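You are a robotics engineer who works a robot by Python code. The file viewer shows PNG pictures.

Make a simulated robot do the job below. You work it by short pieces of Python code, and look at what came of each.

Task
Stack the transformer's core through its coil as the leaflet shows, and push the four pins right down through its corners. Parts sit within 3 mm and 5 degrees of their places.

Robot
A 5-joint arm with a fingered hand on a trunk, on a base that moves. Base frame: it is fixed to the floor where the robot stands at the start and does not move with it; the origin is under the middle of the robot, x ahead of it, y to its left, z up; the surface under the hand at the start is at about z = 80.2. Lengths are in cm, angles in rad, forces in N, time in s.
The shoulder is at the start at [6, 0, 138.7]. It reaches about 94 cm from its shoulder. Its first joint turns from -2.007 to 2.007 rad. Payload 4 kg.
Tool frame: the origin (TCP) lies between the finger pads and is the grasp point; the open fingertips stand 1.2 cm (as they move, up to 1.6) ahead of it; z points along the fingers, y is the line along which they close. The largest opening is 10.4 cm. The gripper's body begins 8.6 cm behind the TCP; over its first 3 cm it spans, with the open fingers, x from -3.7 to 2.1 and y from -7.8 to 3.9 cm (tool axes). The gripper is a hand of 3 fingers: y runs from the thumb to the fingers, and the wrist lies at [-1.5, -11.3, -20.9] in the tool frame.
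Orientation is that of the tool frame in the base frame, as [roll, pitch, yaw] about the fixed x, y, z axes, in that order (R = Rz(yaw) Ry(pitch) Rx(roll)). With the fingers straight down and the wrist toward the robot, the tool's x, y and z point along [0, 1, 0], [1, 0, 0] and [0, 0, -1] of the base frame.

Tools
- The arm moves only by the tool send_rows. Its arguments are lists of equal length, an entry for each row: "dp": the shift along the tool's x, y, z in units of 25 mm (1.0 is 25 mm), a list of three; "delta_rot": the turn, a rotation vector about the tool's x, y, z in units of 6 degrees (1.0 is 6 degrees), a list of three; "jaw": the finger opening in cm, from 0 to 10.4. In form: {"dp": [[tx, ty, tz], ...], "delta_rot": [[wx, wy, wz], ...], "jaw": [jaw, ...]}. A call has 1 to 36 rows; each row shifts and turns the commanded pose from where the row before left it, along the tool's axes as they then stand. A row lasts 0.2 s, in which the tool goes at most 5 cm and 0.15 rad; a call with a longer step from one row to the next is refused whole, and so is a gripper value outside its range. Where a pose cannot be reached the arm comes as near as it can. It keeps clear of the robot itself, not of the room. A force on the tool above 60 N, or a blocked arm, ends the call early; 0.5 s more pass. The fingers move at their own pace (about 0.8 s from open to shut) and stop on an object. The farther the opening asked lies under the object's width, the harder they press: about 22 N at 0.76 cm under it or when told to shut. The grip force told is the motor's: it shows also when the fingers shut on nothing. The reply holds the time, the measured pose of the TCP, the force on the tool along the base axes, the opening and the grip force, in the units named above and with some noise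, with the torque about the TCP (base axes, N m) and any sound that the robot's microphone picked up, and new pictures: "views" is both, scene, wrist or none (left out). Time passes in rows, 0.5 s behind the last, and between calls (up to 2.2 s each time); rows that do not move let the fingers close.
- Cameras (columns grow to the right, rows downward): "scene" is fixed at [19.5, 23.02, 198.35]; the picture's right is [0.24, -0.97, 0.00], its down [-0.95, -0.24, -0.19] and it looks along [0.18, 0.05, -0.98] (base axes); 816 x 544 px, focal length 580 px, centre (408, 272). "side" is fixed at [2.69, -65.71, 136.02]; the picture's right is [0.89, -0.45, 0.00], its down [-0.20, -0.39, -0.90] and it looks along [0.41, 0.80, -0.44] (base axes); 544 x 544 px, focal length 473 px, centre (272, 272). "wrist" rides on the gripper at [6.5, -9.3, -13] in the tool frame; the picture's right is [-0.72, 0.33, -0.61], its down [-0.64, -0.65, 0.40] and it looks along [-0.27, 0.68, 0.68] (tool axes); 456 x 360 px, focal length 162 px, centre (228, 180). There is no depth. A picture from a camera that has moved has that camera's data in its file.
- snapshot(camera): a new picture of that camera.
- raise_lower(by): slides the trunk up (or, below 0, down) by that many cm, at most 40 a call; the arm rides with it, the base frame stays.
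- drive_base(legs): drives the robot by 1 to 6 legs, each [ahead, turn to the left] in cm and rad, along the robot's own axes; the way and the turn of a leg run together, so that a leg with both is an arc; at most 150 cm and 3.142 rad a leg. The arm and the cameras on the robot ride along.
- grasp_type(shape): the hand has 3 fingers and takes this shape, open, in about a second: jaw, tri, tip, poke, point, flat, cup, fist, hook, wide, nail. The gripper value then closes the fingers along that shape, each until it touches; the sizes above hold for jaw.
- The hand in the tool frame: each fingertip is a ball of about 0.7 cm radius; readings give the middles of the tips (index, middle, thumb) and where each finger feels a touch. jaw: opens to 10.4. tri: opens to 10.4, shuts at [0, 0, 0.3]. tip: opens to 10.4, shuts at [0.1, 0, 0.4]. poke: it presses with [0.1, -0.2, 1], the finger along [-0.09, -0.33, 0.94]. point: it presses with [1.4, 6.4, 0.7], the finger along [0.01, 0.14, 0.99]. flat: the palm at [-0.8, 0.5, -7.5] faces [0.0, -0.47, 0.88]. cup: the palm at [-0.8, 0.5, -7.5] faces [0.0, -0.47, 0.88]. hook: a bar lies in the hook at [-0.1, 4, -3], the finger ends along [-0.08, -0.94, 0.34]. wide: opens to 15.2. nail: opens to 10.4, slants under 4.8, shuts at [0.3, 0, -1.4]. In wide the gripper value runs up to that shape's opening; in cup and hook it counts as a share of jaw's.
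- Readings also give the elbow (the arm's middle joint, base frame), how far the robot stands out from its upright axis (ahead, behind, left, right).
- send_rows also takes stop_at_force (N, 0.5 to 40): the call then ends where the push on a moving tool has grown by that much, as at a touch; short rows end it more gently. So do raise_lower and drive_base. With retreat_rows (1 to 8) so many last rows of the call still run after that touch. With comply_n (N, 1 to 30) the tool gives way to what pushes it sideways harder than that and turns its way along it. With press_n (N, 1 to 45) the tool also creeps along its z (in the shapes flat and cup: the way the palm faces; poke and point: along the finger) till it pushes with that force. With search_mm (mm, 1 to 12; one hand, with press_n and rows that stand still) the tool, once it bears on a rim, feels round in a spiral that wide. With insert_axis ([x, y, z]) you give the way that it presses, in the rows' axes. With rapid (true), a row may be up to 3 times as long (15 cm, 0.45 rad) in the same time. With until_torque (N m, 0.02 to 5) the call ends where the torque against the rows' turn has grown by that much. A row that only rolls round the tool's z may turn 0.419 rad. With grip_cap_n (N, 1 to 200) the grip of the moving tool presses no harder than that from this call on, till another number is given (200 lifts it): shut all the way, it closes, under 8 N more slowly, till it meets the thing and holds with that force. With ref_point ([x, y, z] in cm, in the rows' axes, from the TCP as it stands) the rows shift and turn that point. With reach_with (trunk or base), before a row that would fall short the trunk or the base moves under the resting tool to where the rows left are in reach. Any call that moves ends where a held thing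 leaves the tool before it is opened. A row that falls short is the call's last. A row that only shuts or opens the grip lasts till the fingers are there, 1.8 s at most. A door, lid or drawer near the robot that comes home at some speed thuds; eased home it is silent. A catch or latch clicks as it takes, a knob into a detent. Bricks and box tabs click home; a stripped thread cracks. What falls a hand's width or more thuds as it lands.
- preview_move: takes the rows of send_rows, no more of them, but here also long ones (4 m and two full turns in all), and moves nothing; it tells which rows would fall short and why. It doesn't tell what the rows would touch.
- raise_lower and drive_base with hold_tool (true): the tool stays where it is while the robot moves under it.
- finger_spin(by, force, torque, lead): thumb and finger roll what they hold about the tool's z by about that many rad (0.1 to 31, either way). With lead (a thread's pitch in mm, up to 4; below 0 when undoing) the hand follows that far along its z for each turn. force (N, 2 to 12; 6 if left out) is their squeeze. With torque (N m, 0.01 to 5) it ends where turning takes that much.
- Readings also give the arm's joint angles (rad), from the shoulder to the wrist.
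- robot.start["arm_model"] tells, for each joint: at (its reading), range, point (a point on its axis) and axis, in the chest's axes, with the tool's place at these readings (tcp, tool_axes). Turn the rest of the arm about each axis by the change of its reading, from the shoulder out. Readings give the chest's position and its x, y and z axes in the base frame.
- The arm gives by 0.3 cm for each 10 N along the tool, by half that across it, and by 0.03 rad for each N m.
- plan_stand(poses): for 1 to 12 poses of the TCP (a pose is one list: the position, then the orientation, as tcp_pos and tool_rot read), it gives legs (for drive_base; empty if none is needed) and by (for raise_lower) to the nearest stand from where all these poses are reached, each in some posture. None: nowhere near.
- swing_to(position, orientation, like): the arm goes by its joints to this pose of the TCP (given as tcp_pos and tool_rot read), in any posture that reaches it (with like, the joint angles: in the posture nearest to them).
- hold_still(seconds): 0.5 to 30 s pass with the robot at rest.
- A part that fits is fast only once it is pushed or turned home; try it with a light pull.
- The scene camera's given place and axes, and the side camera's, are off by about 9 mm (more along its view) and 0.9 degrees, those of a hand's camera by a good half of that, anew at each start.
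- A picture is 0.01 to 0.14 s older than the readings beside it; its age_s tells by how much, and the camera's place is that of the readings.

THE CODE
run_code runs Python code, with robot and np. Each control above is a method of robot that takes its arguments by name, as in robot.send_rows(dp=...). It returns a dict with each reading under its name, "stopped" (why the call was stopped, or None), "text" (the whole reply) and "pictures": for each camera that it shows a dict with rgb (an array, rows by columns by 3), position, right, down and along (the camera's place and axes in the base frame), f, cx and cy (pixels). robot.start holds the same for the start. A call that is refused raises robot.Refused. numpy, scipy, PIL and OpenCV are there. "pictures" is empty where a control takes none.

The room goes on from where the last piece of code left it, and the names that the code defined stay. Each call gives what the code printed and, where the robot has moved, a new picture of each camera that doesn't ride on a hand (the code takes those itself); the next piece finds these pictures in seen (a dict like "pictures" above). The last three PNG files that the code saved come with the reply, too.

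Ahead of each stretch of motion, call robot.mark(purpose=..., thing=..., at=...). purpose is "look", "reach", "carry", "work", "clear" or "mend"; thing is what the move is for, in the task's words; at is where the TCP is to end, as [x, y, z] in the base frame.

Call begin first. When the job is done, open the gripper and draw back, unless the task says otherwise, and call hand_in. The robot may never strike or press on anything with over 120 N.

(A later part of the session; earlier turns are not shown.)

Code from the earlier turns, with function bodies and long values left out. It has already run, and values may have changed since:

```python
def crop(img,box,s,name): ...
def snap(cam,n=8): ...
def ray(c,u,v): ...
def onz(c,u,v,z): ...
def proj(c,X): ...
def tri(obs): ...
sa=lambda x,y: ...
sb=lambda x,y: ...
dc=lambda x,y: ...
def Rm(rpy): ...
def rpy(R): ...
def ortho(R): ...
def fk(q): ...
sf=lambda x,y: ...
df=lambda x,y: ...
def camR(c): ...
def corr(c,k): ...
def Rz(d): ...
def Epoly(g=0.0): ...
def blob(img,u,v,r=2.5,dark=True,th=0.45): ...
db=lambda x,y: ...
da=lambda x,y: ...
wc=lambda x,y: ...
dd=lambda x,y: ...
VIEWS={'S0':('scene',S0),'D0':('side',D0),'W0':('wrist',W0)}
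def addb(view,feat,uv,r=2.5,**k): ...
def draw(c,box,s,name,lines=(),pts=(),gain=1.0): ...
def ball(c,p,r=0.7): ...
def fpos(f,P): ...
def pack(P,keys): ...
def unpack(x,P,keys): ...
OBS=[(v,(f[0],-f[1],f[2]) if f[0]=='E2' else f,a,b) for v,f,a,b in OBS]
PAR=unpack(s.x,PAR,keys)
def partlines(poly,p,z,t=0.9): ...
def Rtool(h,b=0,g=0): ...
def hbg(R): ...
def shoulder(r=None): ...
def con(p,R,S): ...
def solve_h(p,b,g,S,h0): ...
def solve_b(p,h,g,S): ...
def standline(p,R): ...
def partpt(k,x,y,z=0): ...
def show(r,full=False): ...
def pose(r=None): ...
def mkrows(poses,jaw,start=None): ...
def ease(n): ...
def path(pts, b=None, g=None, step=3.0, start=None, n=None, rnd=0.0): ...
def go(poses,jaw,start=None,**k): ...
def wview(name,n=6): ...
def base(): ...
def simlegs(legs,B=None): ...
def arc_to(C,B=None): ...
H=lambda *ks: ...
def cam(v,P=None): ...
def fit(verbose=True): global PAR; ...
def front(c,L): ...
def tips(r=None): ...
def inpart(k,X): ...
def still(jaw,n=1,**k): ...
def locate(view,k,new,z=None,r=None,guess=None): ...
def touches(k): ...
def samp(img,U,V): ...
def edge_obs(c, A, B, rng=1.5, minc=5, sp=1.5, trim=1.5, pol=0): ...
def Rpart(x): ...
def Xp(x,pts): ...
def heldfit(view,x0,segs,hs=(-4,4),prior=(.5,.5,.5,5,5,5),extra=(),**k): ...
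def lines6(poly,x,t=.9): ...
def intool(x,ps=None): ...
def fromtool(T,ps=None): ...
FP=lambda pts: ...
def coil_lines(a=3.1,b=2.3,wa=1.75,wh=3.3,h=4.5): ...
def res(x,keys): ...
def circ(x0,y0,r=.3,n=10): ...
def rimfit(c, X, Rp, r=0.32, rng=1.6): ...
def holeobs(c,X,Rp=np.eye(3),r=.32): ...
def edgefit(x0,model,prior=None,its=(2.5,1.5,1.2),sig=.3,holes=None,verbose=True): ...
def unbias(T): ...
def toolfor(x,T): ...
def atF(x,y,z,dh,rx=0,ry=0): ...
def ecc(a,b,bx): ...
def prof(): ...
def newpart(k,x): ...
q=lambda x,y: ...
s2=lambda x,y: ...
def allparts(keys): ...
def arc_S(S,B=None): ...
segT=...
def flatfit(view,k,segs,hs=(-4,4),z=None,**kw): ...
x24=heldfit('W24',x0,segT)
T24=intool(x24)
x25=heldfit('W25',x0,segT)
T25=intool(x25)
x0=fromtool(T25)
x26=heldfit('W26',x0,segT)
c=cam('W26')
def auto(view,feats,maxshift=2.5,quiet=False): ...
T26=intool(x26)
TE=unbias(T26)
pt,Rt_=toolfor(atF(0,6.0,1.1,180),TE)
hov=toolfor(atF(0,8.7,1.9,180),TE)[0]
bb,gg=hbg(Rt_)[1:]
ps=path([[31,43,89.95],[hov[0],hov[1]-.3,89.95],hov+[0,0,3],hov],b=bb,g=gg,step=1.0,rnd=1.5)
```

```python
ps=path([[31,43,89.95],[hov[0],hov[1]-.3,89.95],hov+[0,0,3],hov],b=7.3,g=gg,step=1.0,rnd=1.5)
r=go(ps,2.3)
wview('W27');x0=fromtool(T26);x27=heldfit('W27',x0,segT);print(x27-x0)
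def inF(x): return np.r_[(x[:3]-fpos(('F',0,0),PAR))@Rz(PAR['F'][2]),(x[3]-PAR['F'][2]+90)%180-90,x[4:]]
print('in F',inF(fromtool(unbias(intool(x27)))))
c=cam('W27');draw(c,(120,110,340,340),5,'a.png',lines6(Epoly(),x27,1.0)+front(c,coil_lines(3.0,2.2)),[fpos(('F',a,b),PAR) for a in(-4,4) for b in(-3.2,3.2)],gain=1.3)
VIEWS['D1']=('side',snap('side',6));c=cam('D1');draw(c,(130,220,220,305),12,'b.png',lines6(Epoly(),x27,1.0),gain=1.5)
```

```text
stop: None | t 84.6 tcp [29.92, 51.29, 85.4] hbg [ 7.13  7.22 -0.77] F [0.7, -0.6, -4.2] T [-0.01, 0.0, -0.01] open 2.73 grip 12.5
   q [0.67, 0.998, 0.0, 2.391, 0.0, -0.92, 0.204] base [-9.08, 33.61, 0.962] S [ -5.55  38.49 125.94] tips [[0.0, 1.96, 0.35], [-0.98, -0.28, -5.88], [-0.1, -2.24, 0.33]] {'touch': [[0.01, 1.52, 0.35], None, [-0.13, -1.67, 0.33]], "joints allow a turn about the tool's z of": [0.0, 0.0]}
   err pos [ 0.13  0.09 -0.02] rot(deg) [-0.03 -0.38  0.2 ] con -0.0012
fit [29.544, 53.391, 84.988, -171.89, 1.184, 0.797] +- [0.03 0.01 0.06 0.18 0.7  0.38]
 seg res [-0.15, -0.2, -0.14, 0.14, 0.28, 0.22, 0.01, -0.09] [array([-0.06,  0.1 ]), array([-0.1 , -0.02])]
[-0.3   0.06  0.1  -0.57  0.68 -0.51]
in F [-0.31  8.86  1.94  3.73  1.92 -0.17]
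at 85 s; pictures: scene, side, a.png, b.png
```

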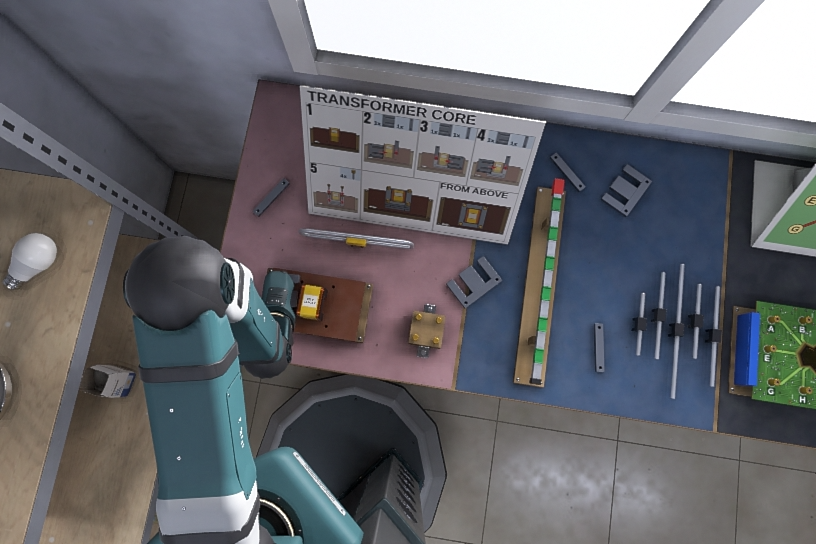

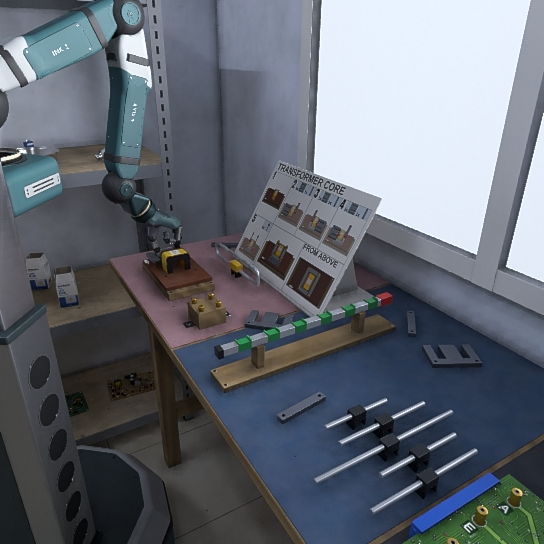

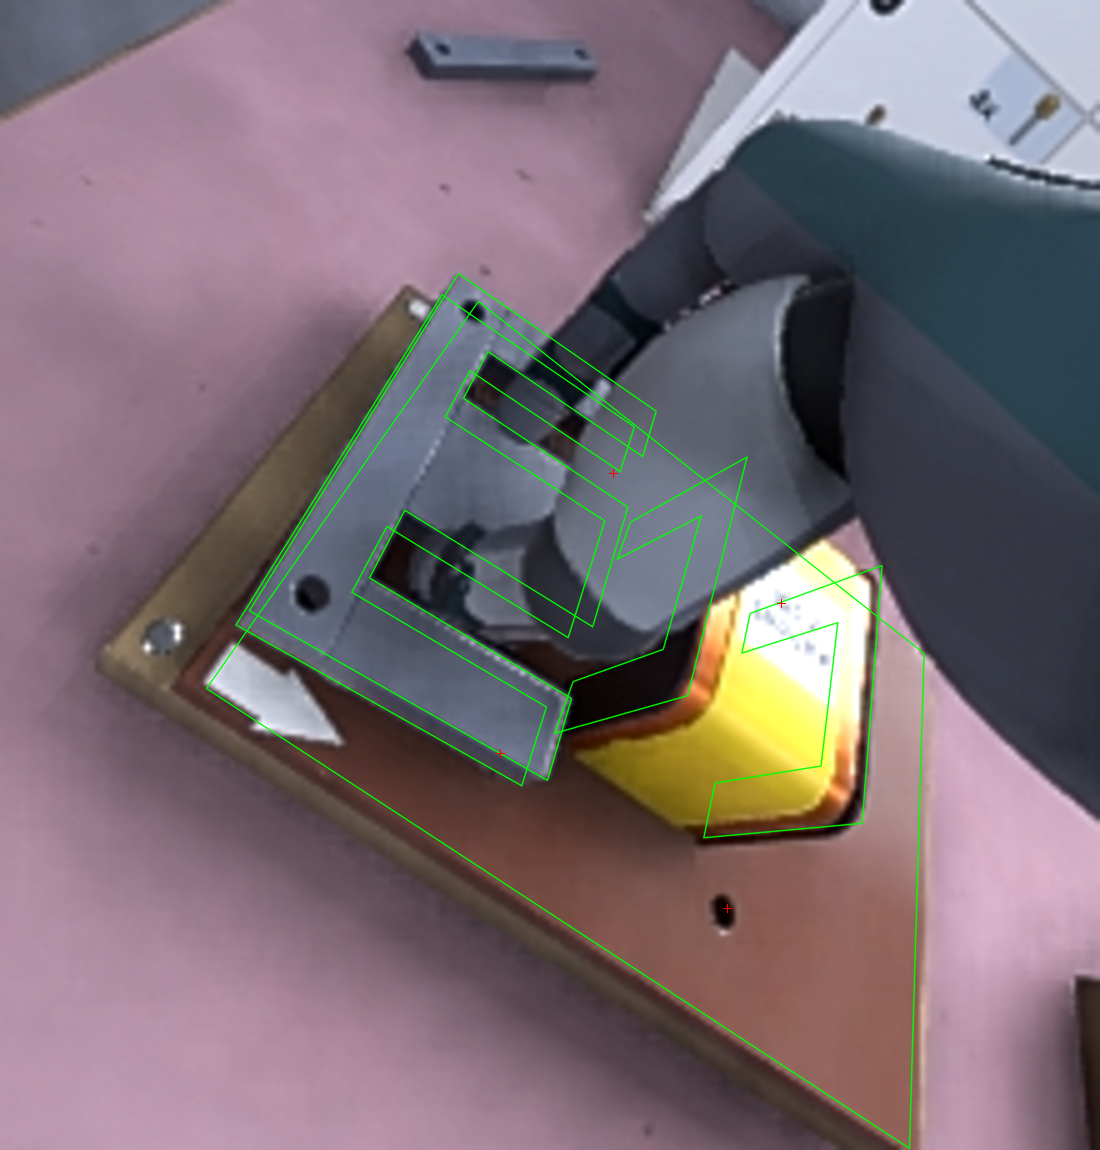

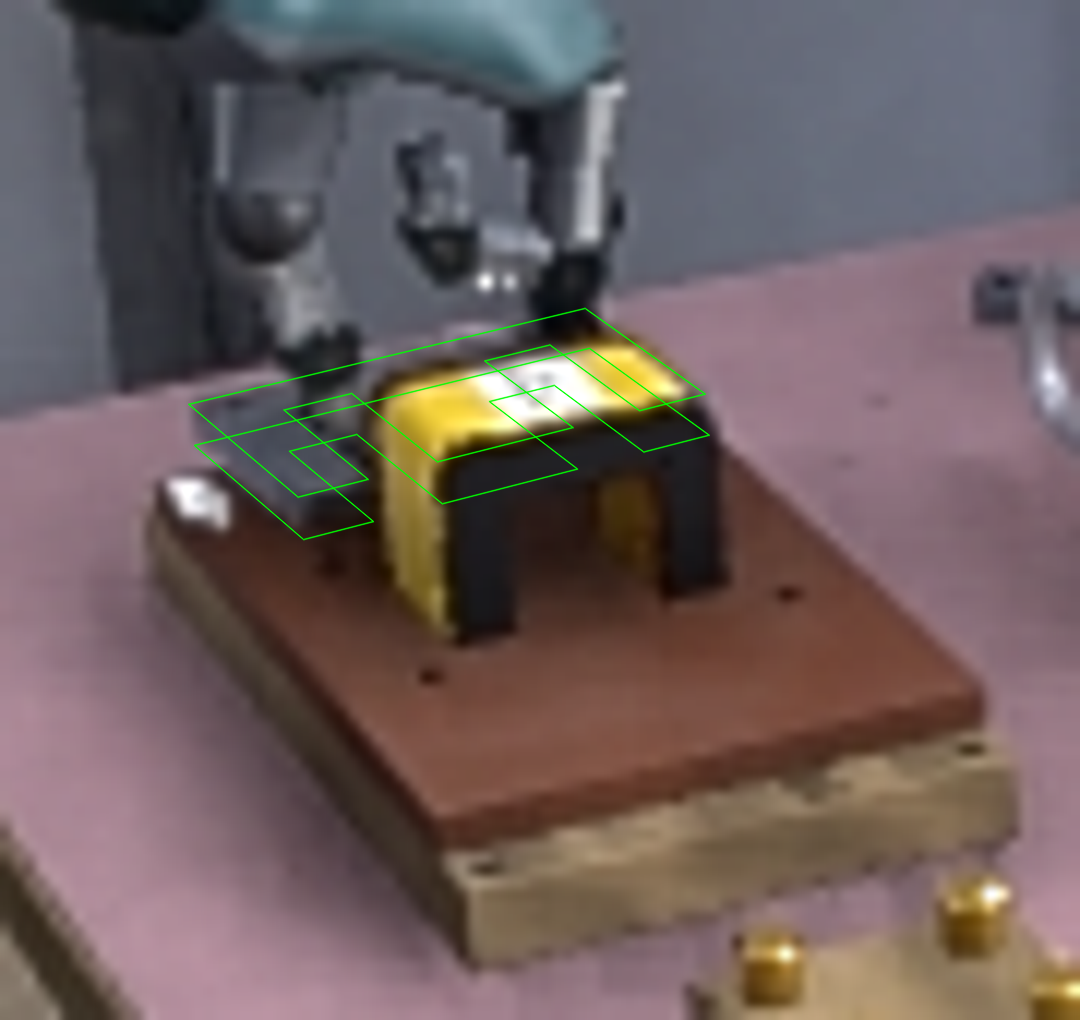

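```python
auto('W27',[('F',-4,-3.2)]+H('I1'));fit(False);print(PAR['F'],PAR['zF'],PAR['wrist'],PAR['nW27'],PAR['nW26'])
Fp=lambda *q:fpos(('F',)+tuple(q),PAR)
def measure(view,fn,x0,**k):
    c=cam(view);return edgefit([x0],lambda x:[(c,*fn(x[0]))],verbose=False,**k)[0]
for v in ('W26','W27','S0'):
    print(v,'near',measure(v,lambda a:(Fp(a,-8 if v!='W26' else -8),Fp(a,5)),-6.05,its=(1.5,1.2)),'right',measure(v,lambda a:(Fp(-5.5,a),Fp(-2 if v=='W26' else 0,a)),-9.25,its=(2,1.2)))
print('W26 far',measure('W26',lambda a:(Fp(a,3),Fp(a,9)),6.0),'left',measure('W26',lambda a:(Fp(-3,a),Fp(5.5,a)),9.3),'S0 far',measure('S0',lambda a:(Fp(a,-9),Fp(a,9)),6.0),'left',measure('S0',lambda a:(Fp(-3,a),Fp(5.5,a)),9.3))
v='D0'
print('window',measure(v,lambda a:(Fp(a,-2.2,.2),Fp(a,-2.2,2.8)),-1.72,its=(1.2,1)),measure(v,lambda a:(Fp(a,-2.2,.2),Fp(a,-2.2,2.8)),1.72,its=(1.2,1)),'outer',measure(v,lambda a:(Fp(a,-2.2,.2),Fp(a,-2.2,3.6)),-3,its=(1.2,1)),measure(v,lambda a:(Fp(a,-2.2,.2),Fp(a,-2.2,3.6)),3,its=(1.2,1)))
c=cam('W26');draw(c,(95,150,200,265),10,'a.png',front(c,coil_lines(3.0,2.2)),gain=1.5)
c=cam('W27');draw(c,(205,205,305,295),11,'b.png',front(c,coil_lines(3.0,2.2)),gain=2.2)
```

```text
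W27 ('F', -4, -3.2) [264.7 292.4] shift [-0.84  0.67] True
W27 ('I1', -4, 0) [208.6 119.8] shift [-0.34 -0.1 ] True
W27 ('I1', 4, 0) [236.2 120.7] shift [-0.41 -0.46] True
[30.35 44.58  4.17] [83.19] [ 0.86  0.24 -0.58 -0.69 -0.02  0.21] [ 0.03 -0.01  0.03 -0.03  0.02 -0.03] [-0.    0.05 -0.04 -0.02  0.01  0.07]
W26 near -5.9828578511448125 right -9.384229524465235
W27 near -6.010084676208667 right -9.359718922619988
S0 near -6.010871328719979 right -9.472428981336883
W26 far 5.978807827878029 left 9.358464119811616 S0 far 5.987833215346247 left 9.415442737879898
window -1.7178558730110105 1.5157853373878372 outer -3.1727291941690763 3.0334200291688096
at 85 s; pictures: a.png, b.png
```

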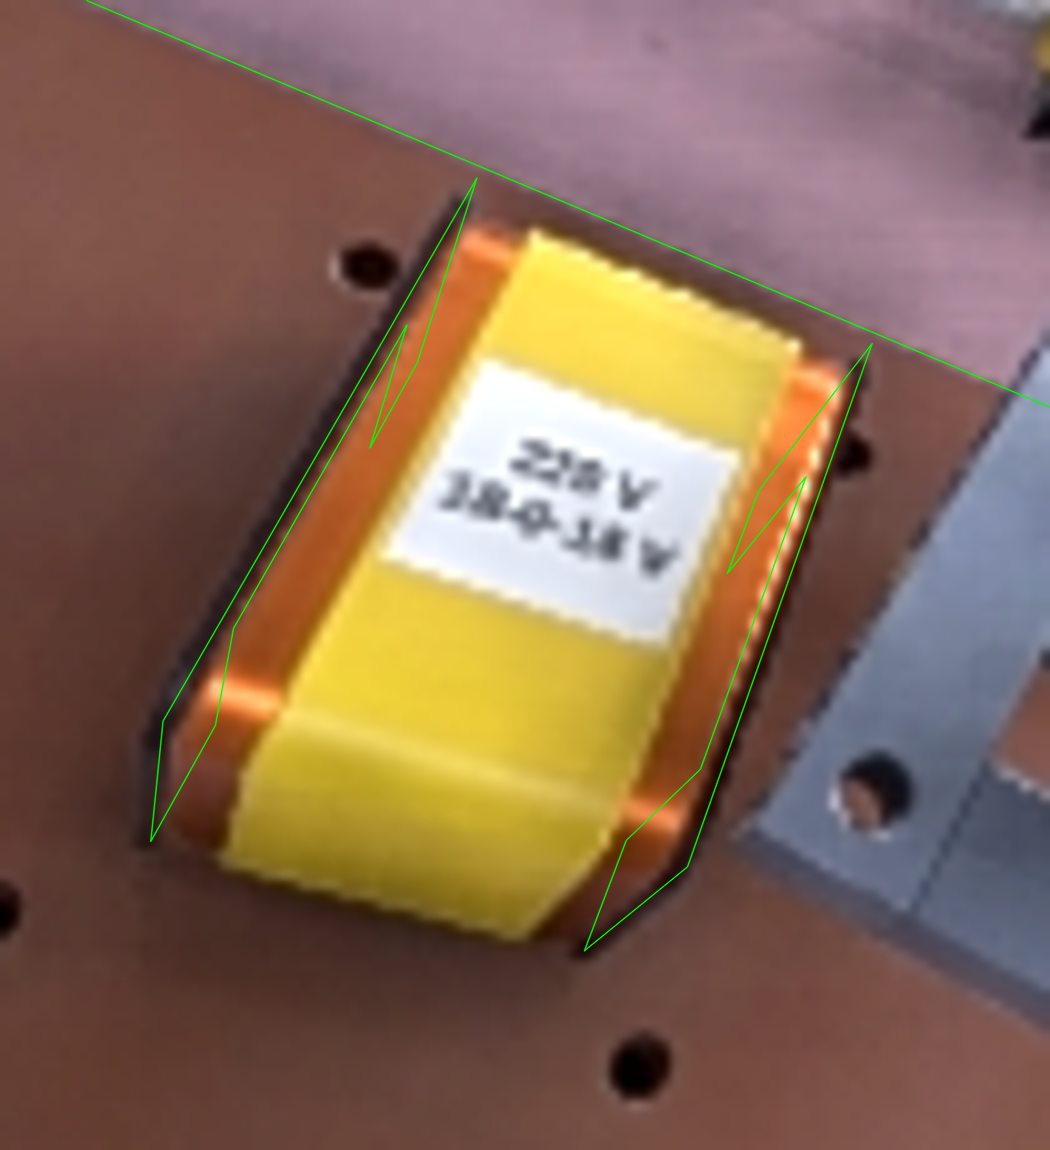

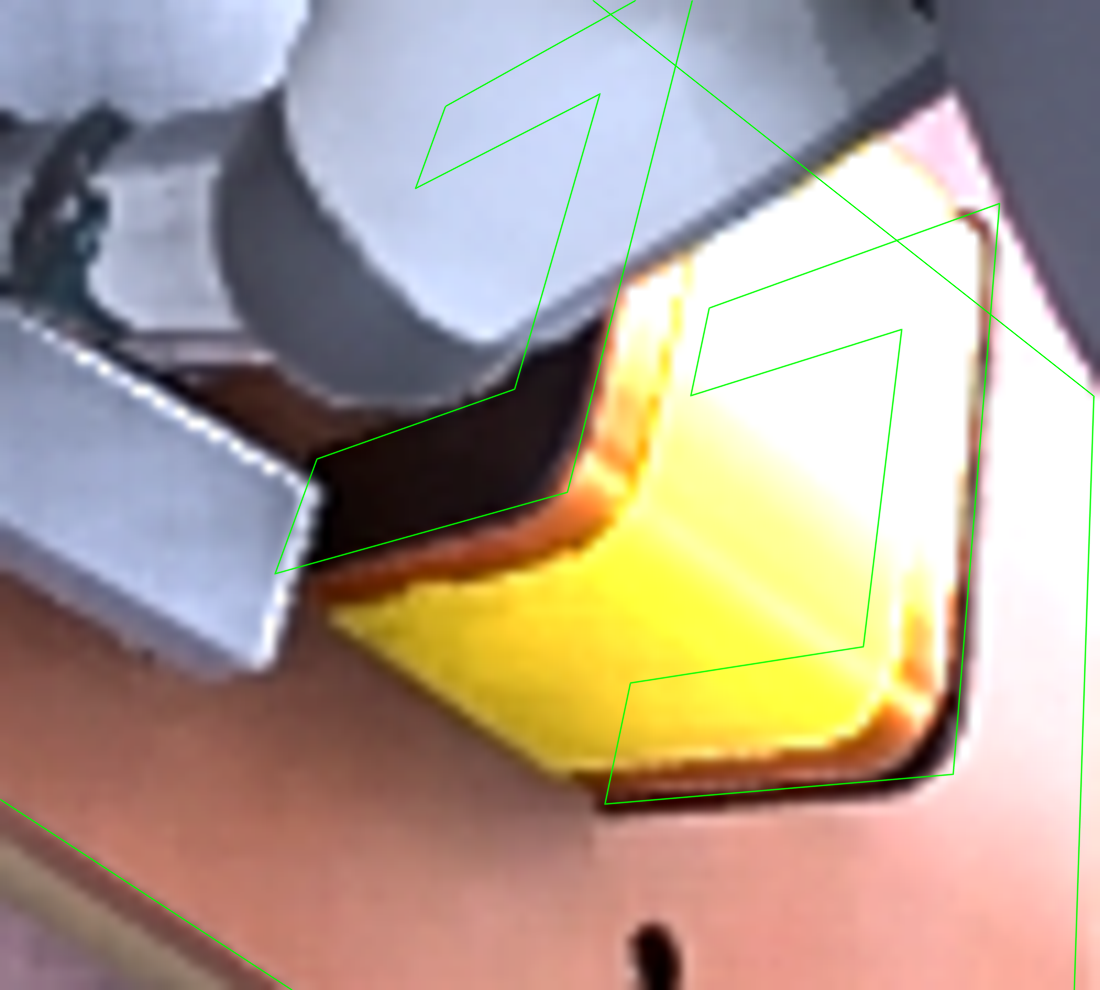

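```python
def coil_lines(a=3.1,b=2.3,wa=1.68,wh=3.3,h=4.5):
    return [FP([(-a,s*b,0),(-a,s*b,h),(a,s*b,h),(a,s*b,0),(wa,s*b,0),(wa,s*b,wh),(-wa,s*b,wh),(-wa,s*b,0),(-a,s*b,0)]) for s in (-1,1)]+[FP([(-6,-9.38,0),(6,-9.38,0),(6,9.38,0),(-6,9.38,0),(-6,-9.38,0)])]
def register(view,segs,holes=(),verbose=True):
    # small correction of this picture's camera so that the jig's own edges fit
    c0=corr(VIEWS[view][1],PAR[VIEWS[view][0]])
    k=edgefit(np.zeros(6),lambda x:[(corr(c0,x),Fp(*a),Fp(*b)) for a,b in segs],np.array([.08,.08,.08,.12,.12,.12]),holes=(lambda x:[(corr(c0,x),Fp(*h)) for h in holes]) if holes else None,its=(2,1.3),sig=.2,verbose=verbose)
    PAR['n'+view]=k
register('W27',[((-6,-9),(-6,4)),((-5.5,-9.38),(0,-9.38))],[(-4,-3.2)])
x27=heldfit('W27',x27,segT);xe=fromtool(unbias(intool(x27)));print(inF(xe));TE=intool(xe)
pt,Rt_=toolfor(atF(0,8.2,1.0,180),TE);h_,b_,g_=hbg(Rt_);print(pt,h_,b_,g_)
b=solve_b(pt,h_,g_,shoulder());print(b)
ps=path([pt+[0,0,.4]],b=b,g=g_,n=4);ps+=path([pt+[0,0,-.25]],start=ps[-1],n=5)
r=go(ps,2.3,stop_at_force=3.0)
wview('W28');register('W28',[((-6,-9),(-6,4)),((-5.5,-9.38),(0,-9.38))],[(-4,-3.2)])
x0=fromtool(intool(x27,VIEWS['W27'][1]['pose']));x28=heldfit('W28',x0,segT);print('free',inF(fromtool(unbias(intool(x28)))))
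x28f=flatfit('W28',x28[[0,1,3]],segT,z=PAR['zF'][0]+1.0);print('flat',inF(x28f))
c=cam('W28');draw(c,(120,130,320,320),6,'a.png',lines6(Epoly(),x28f,1.0)+front(c,coil_lines()),gain=1.4)
```

```text
fit [0.037, -0.032, 0.005, -0.018, 0.028, -0.005] +- [0.05 0.05 0.06 0.11 0.11 0.09]
 seg res [0.01, -0.01] [array([-0.07,  0.04])]
fit [29.581, 53.331, 85.03, -171.883, 1.188, 0.733] +- [0.03 0.01 0.06 0.18 0.71 0.38]
 seg res [-0.14, -0.19, -0.15, 0.14, 0.27, 0.22, 0.0, -0.09] [array([-0.08,  0.1 ]), array([-0.1 , -0.03])]
[-0.22  8.8   1.99  3.73  1.93 -0.23]
[30.04 50.67 84.34] 3.3691741974613705 9.149472903075615 -0.97805089423352
9.359735331746716
stop: stopped in row 8: the force on the tool changed by as much as was asked; the commanded pose now lies on the row's line, as far along as the tool got | t 86.7 tcp [30.02, 50.77, 84.46] hbg [ 3.21  9.4  -0.77] F [-0.6, -0.3, -1.6] T [-0.02, 0.04, 0.03] open 2.6 grip 10.9
   q [0.691, 1.038, 0.0, 2.377, 0.0, -0.951, 0.267] base [-9.09, 33.6, 0.962] S [ -5.57  38.49 125.93] tips [[0.0, 1.96, 0.35], [-0.98, -0.28, -5.88], [-0.05, -2.2, 0.35]] {'touch': [[0.1, 1.61, 0.44], None, [0.03, -1.67, 0.22]], "joints allow a turn about the tool's z of": [0.0, 0.0], 'stopped in row 8': "the force on the tool changed by as much as was asked; the commanded pose now lies on the row's line, as far along as the tool got"}
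   err pos [-0.02  0.1   0.37] rot(deg) [ 0.03  0.21 -0.16] con -0.0032
fit [-0.006, 0.033, -0.01, 0.007, -0.019, -0.0] +- [0.04 0.05 0.06 0.11 0.1  0.09]
 seg res [-0.02, -0.04] [array([ 0.11, -0.06])]
fit [29.906, 52.803, 84.174, -176.647, -0.342, 1.337] +- [0.03 0.01 0.06 0.17 0.7  0.44]
 seg res [-0.11, -0.14, 0.3, 0.1, 0.33, 0.13, -0.34, -0.08] [array([ 0.27, -0.53]), array([-0.04,  0.02])]
free [ 0.07  8.26  1.13 -1.01  0.39  0.37]
fit [29.878, 52.806, 84.182, -176.891, -0.001, 0.003] +- [0.02 0.01 0.03 0.15 0.02 0.02]
 seg res [-0.1, -0.22, 0.82, 0.15, 0.31, 0.15, -0.01, -0.46] [array([-0.02,  0.03]), array([-0.1 , -0.16])]
flat [ 0.13  8.24  0.99 -1.06 -0.    0.  ]
at 87 s; pictures: scene, side, a.png
```

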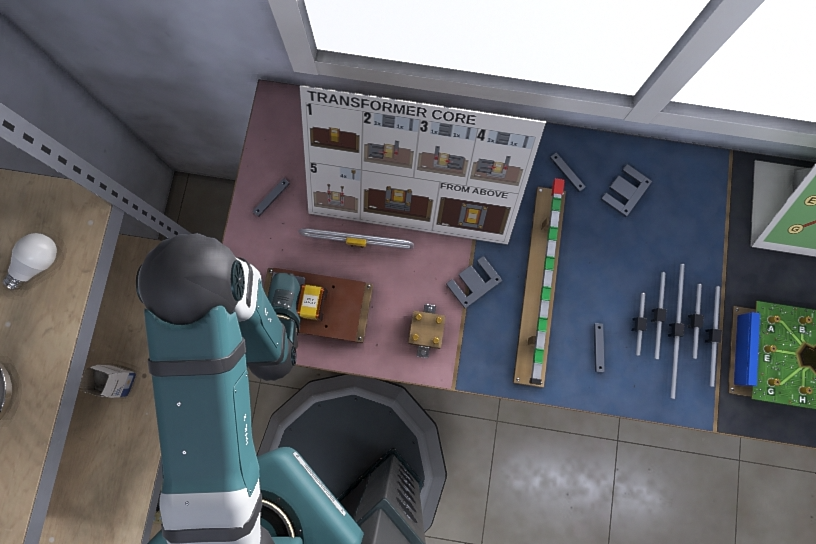

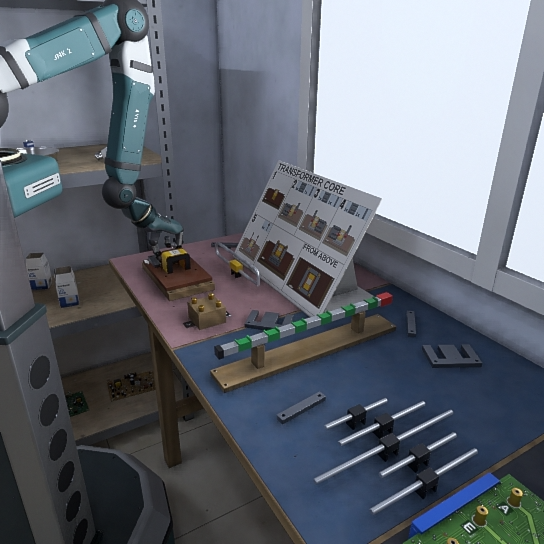

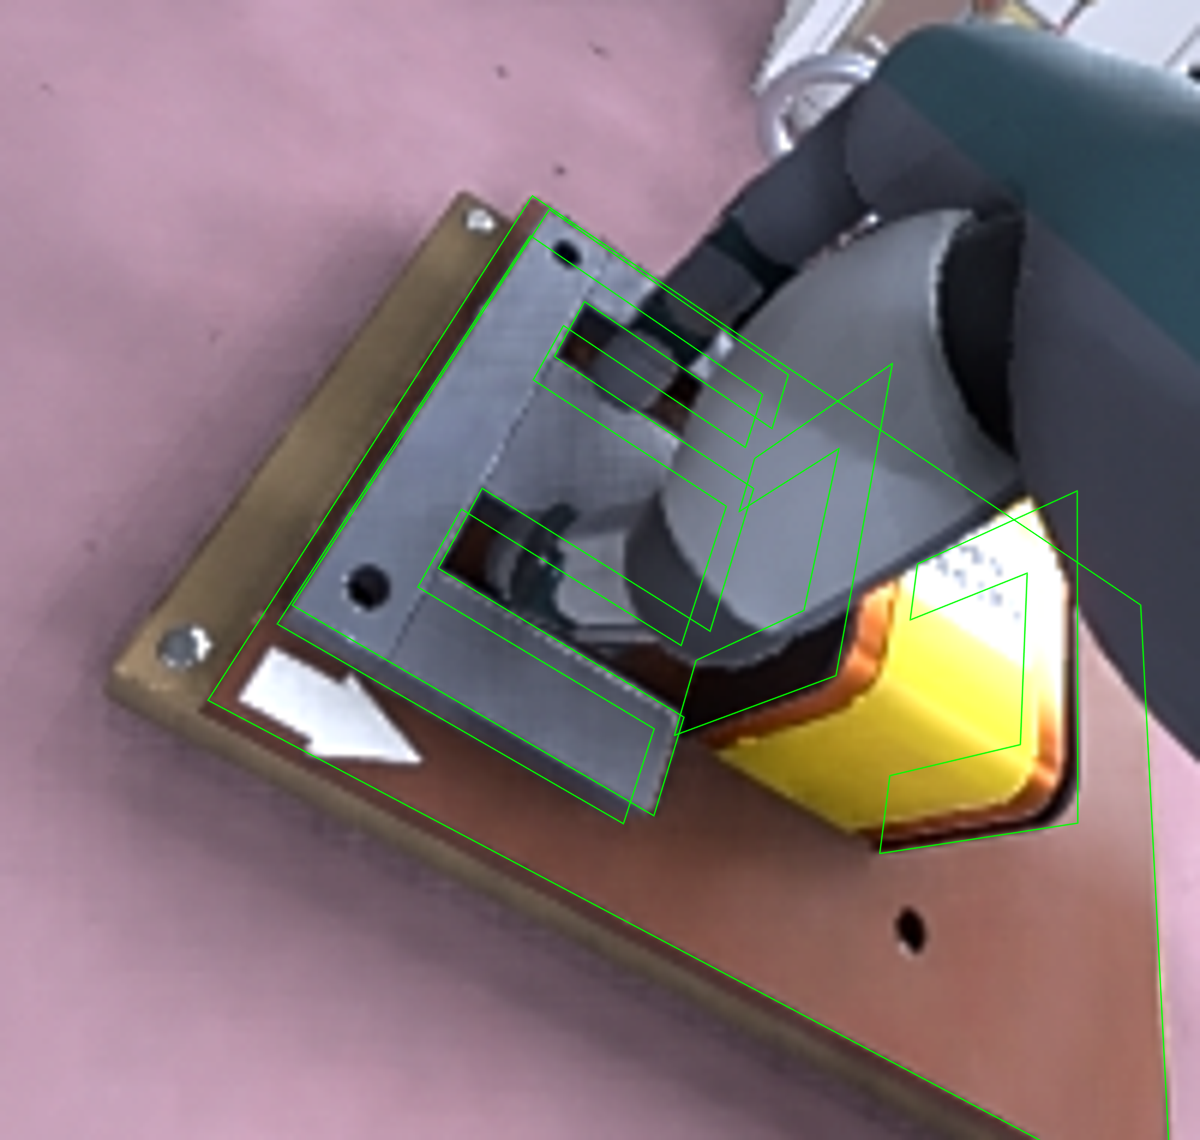

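```python
robot.mark(purpose='work',thing='first E plate through the coil',at=[30.1,49.4,84.5])
Fx,Fy=Rz(PAR['F'][2])[:,0],Rz(PAR['F'][2])[:,1];Z=np.array([0,0,1.])
def hpath(pts,hs,g=None,start=None):
    # poses with a given heading; the lean follows from the arm
    g=hbg((start or pose())[1])[2] if g is None else g;S=shoulder()
    return [(np.array(q),Rtool(h,solve_b(np.array(q),h,g,S),g)) for q,h in zip(pts,np.broadcast_to(hs,(len(pts),)))]
p,R=pose();h0=hbg(R)[0];t=np.linspace(0,1,8)[1:]
ps=hpath([p-Fy*1.35*s-Fx*.04*s+Z*.05 for s in t],h0+0.5*t);print([hbg(Q).round(1) for _,Q in ps])
r=go(ps,2.3,stop_at_force=4.0)
wview('W29');register('W29',[((-6,-9),(-6,4)),((-5.5,-9.38),(-1,-9.38))],[(-4,-3.2)])
x0=fromtool(intool(x28f,VIEWS['W28'][1]['pose']));x29=flatfit('W29',x0[[0,1,3]],segT,z=PAR['zF'][0]+1.0);print('flat',inF(x29))
c=cam('W29');draw(c,(120,130,320,320),6,'a.png',lines6(Epoly(),x29,1.0)+front(c,coil_lines()),gain=1.4)
```

```text
[array([ 3.3,  9.3, -0.8]), array([ 3.4,  9. , -0.8]), array([ 3.4,  8.7, -0.8]), array([ 3.5,  8.5, -0.8]), array([ 3.6,  8.2, -0.8]), array([ 3.6,  8. , -0.8]), array([ 3.7,  7.7, -0.8])]
stop: None | t 88.6 tcp [30.07, 49.38, 84.61] hbg [ 3.39  7.68 -0.89] F [0.0, 2.0, -3.2] T [-0.04, -0.01, 0.03] open 2.6 grip 9.1
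   q [0.723, 1.035, 0.0, 2.384, 0.0, -0.951, 0.218] base [-9.08, 33.61, 0.962] S [ -5.56  38.55 125.98] tips [[0.0, 1.96, 0.35], [-0.98, -0.28, -5.88], [-0.05, -2.2, 0.35]] {'touch': [[0.03, 1.58, 0.36], [-1.79, 2.46, -3.42], [-0.04, -1.67, 0.36]], "joints allow a turn about the tool's z of": [0.0, 0.0]}
   err pos [-0.01 -0.04  0.1 ] rot(deg) [-0.01 -0.12 -0.32] con -0.0038
fit [-0.036, 0.093, 0.033, 0.01, -0.035, 0.168] +- [0.05 0.06 0.07 0.12 0.12 0.14]
 seg res [-0.0, -0.03] [array([ 0.13, -0.  ])]
fit [29.98, 51.528, 84.211, -177.307, -0.001, 0.004] +- [0.02 0.01 0.04 0.16 0.02 0.02]
 seg res [0.03, -0.23, 0.5, 0.12, 0.27, 0.1, 0.03, -0.51] [array([-0.09,  0.13]), array([-0.04, -0.19])]
flat [ 0.14  6.96  1.02 -1.47 -0.    0.  ]
at 89 s; pictures: scene, side, a.png
```

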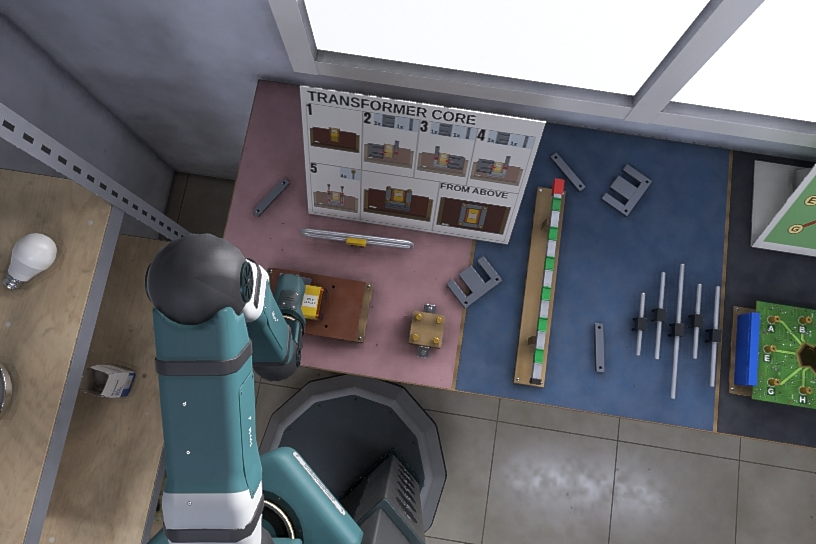

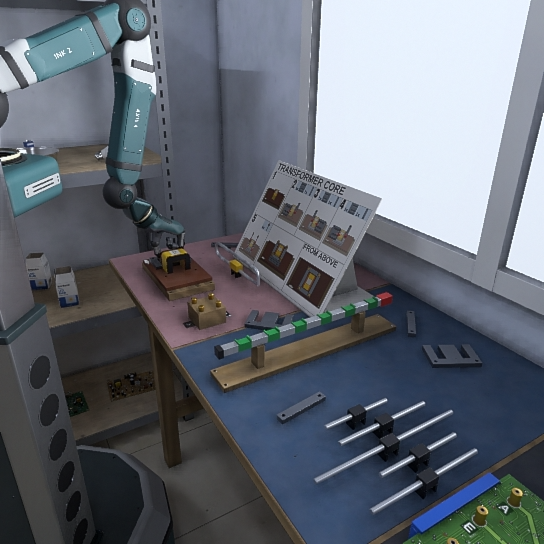

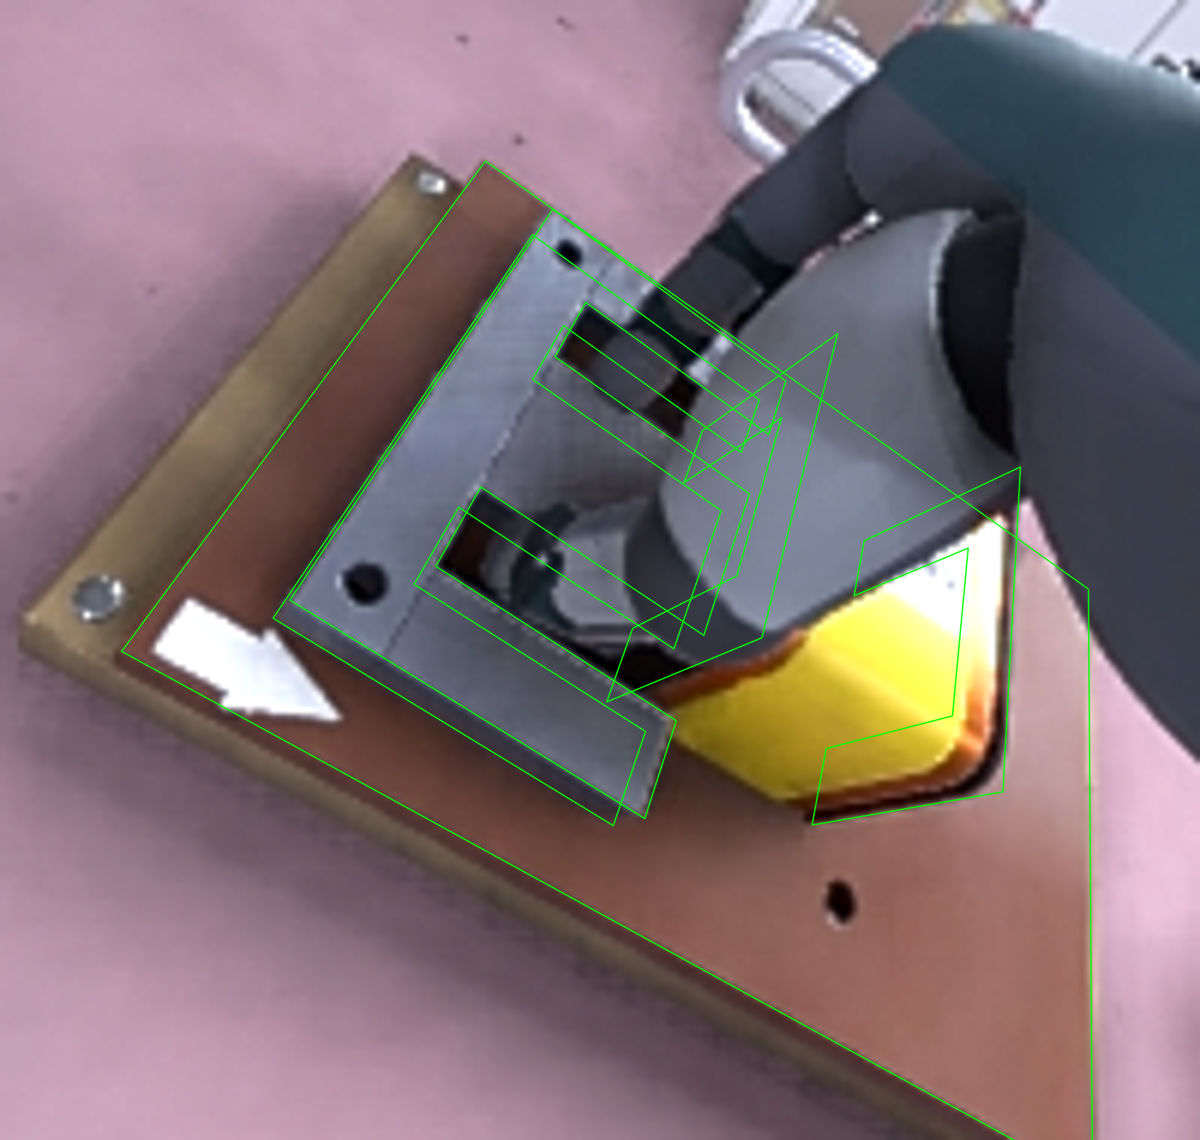

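```python
p,R=pose();h0=hbg(R)[0]
ps=hpath([p+Fy*.05-Z*.1,p+Fy*.05-Z*.1,p+Fy*.1+Z*.3,p+Fy*.3+Z*1.0,p+Fy*1.2+Z*1.8,p+Fy*2.6+Z*2.0],h0+np.array([0,0,0,0,1.5,3.5]))
r=go(ps,[2.3,3.4,3.4,3.4,3.4,3.4])
wview('W30');register('W30',[((-6,-9),(-6,4))],[(-4,-3.2)],verbose=False)
segF=[((-4.8,-.8),(4.8,-.8)),((4.8,-.8),(4.8,5.6)),((1.6,.8),(3.2,.8)),((3.2,5.6),(4.8,5.6))]
x30=flatfit('W30',x29[[0,1,3]],segF,z=PAR['zF'][0]+1.0);print('flat',inF(x30))
r=show(robot.grasp_type(shape='jaw'))
c=cam('W30');draw(c,(120,130,320,320),6,'a.png',lines6(Epoly(),x30,1.0)+front(c,coil_lines()),gain=1.4)
```

```text
stop: None | t 90.8 tcp [29.84, 51.87, 86.68] hbg [ 6.99  7.97 -0.88] F [-0.4, 0.0, 0.0] T [0.01, 0.0, 0.03] open 3.51 grip 0.0
   q [0.654, 0.96, 0.0, 2.41, 0.0, -0.901, 0.227] base [-9.08, 33.61, 0.962] S [ -5.56  38.51 125.98] tips [[0.02, 2.41, 0.36], [-0.82, -0.38, -4.79], [-0.02, -2.51, 0.34]] {"joints allow a turn about the tool's z of": [0.0, 0.0]}
   err pos [-0.04 -0.1   0.07] rot(deg) [-0.17 -0.02  0.1 ] con -0.0009
fit [29.97, 51.447, 84.039, -176.25, -0.001, -0.0] +- [0.03 0.02 0.08 0.26 0.02 0.02]
 seg res [-0.04, -0.08, 0.18, -0.12] [array([ 2.68, -1.39]), array([-0.13,  0.12])]
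flat [ 0.12  6.88  0.85 -0.42 -0.   -0.  ]
stop: None | t 91.7 tcp [29.83, 51.9, 86.67] hbg [ 6.99  7.97 -0.88] F [0.2, 0.1, 0.0] T [0.01, -0.01, 0.0] open 9.93 grip 0.1
   q [0.654, 0.96, 0.0, 2.409, 0.0, -0.901, 0.227] base [-9.08, 33.61, 0.962] S [ -5.57  38.52 125.98] tips [[0.53, 5.66, 0.34], [-1.03, 5.6, 0.4], [0.02, -5.89, 0.25]] {}
at 92 s; pictures: scene, side, a.png
```

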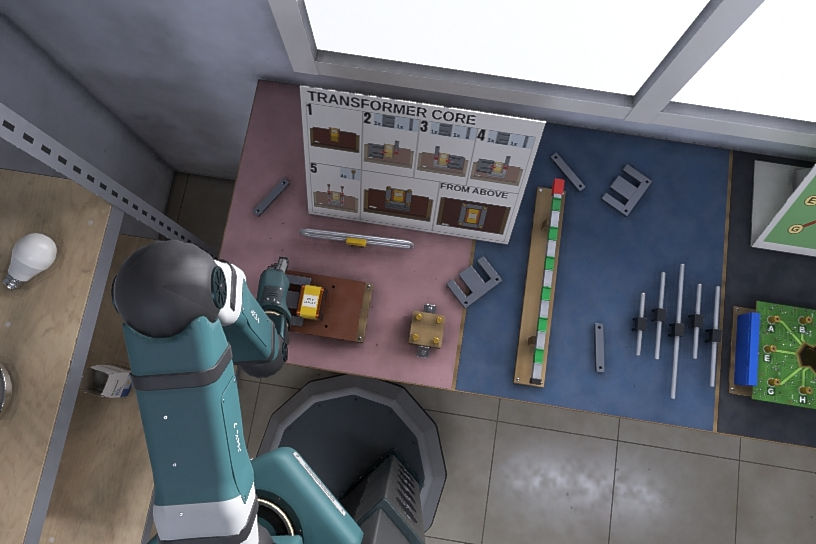

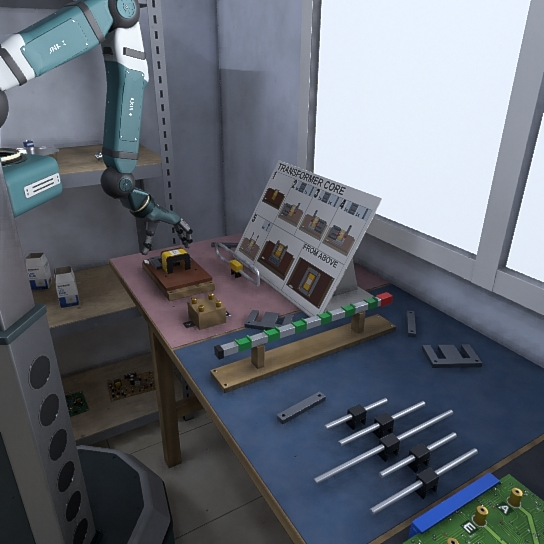

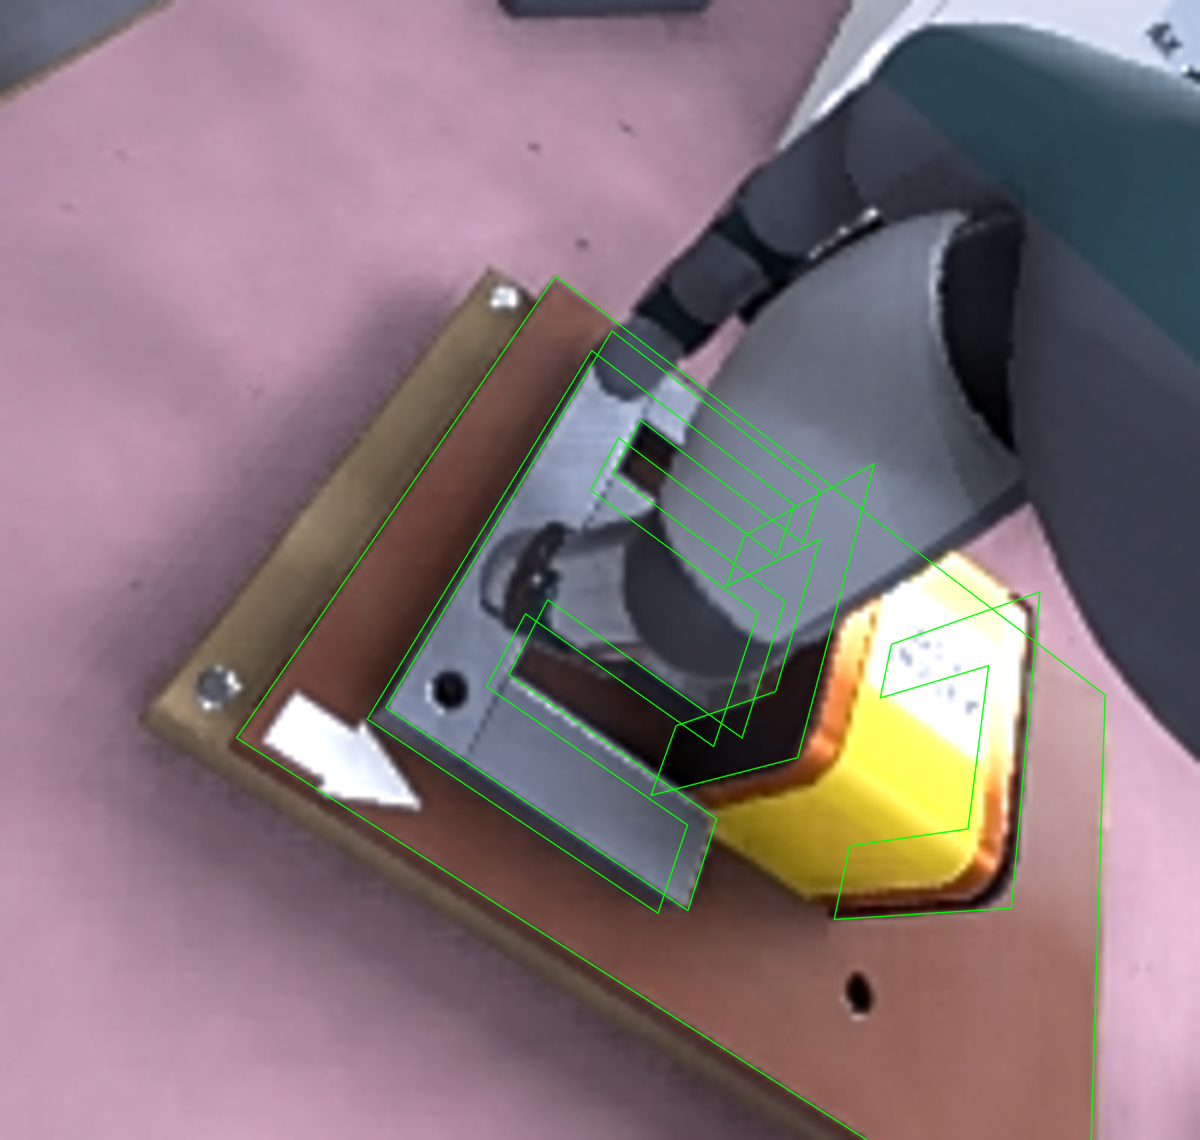

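```python
hF=PAR['F'][2];zF=PAR['zF'][0]
hp=hF+7.0
ps=hpath([Fp(0,8.4,3.3),Fp(0,9.2,2.8),Fp(0,9.4,2.0),Fp(0,9.4,1.45),Fp(0,9.3,1.3)],[8,9.5,10.8,hp,hp],g=-1.2)
print([hbg(Q).round(1) for _,Q in ps])
r=go(ps,6.6)
ps=hpath([Fp(-0.03,y,1.3) for y in np.linspace(9.3,5.65,10)[1:]],hp,g=-1.2);print(hbg(ps[-1][1]))
r=go(ps,6.6,stop_at_force=7)
def FL(X): return (np.atleast_2d(X)-Fp(0,0))@Rz(PAR['F'][2])
print(FL(tips()),touches('F'))
wview('W31');register('W31',[((-6,-9),(-6,8)),((-4,9.38),(5,9.38))],[(-4,-3.2)])
c=cam('W31');draw(c,(120,130,340,340),5.5,'a.png',lines6(Epoly(),atF(0,3.6,1,180),1.0)+front(c,coil_lines()),gain=1.4)
```

```text
[array([ 8. ,  8.5, -1.2]), array([ 9.5,  8.2, -1.2]), array([10.8,  7.5, -1.2]), array([11.2,  7.2, -1.2]), array([11.2,  7.1, -1.2])]
stop: None | t 93.2 tcp [29.67, 53.94, 84.53] hbg [10.9   7.34 -1.28] F [1.2, 0.8, 2.2] T [-0.01, 0.1, 0.01] open 6.57 grip 0.1
   q [0.602, 1.033, 0.0, 2.353, 0.0, -0.923, 0.206] base [-9.08, 33.61, 0.962] S [ -5.57  38.51 125.98] tips [[0.6, 3.89, 0.39], [-1.13, 3.97, 0.35], [-0.09, -3.96, 0.29]] {'touch': [None, [-1.48, 3.9, 1.18], [-0.59, -4.2, 1.03]], "joints allow a turn about the tool's z of": [0.0, 0.0]}
   err pos [-0.    0.08  0.04] rot(deg) [ 0.22 -0.04 -0.26] con -0.0021
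[11.17  3.33 -1.2 ]
stop: None | t 95.5 tcp [29.93, 50.3, 84.52] hbg [11.19  3.32 -0.95] F [0.5, 1.5, 3.4] T [-0.05, 0.09, -0.01] open 6.0 grip 1.2
   q [0.688, 1.025, 0.0, 2.372, 0.0, -0.918, 0.094] base [-9.08, 33.61, 0.962] S [ -5.59  38.54 125.98] tips [[0.65, 3.83, 0.44], [-1.13, 3.97, 0.36], [0.11, -3.51, 0.37]] {'touch': [None, [-1.58, 3.81, 0.56], [-0.4, -3.8, 1.0]], "joints allow a turn about the tool's z of": [0.0, 0.0]}
   err pos [0.02 0.09 0.03] rot(deg) [-0.05  0.25  0.02] con -0.0004
[[ 3.73  6.87  0.99]
 [ 4.08  5.12  0.97]
 [-3.49  5.44  0.91]] [None, array([3.98, 4.67, 0.74]), array([-3.71,  4.93,  0.25])]
fit [0.075, 0.011, 0.024, -0.037, 0.045, 0.069] +- [0.05 0.04 0.03 0.12 0.14 0.11]
 seg res [0.01, -0.01] [array([-0.04,  0.08])]
at 96 s; pictures: scene, side, a.png
```

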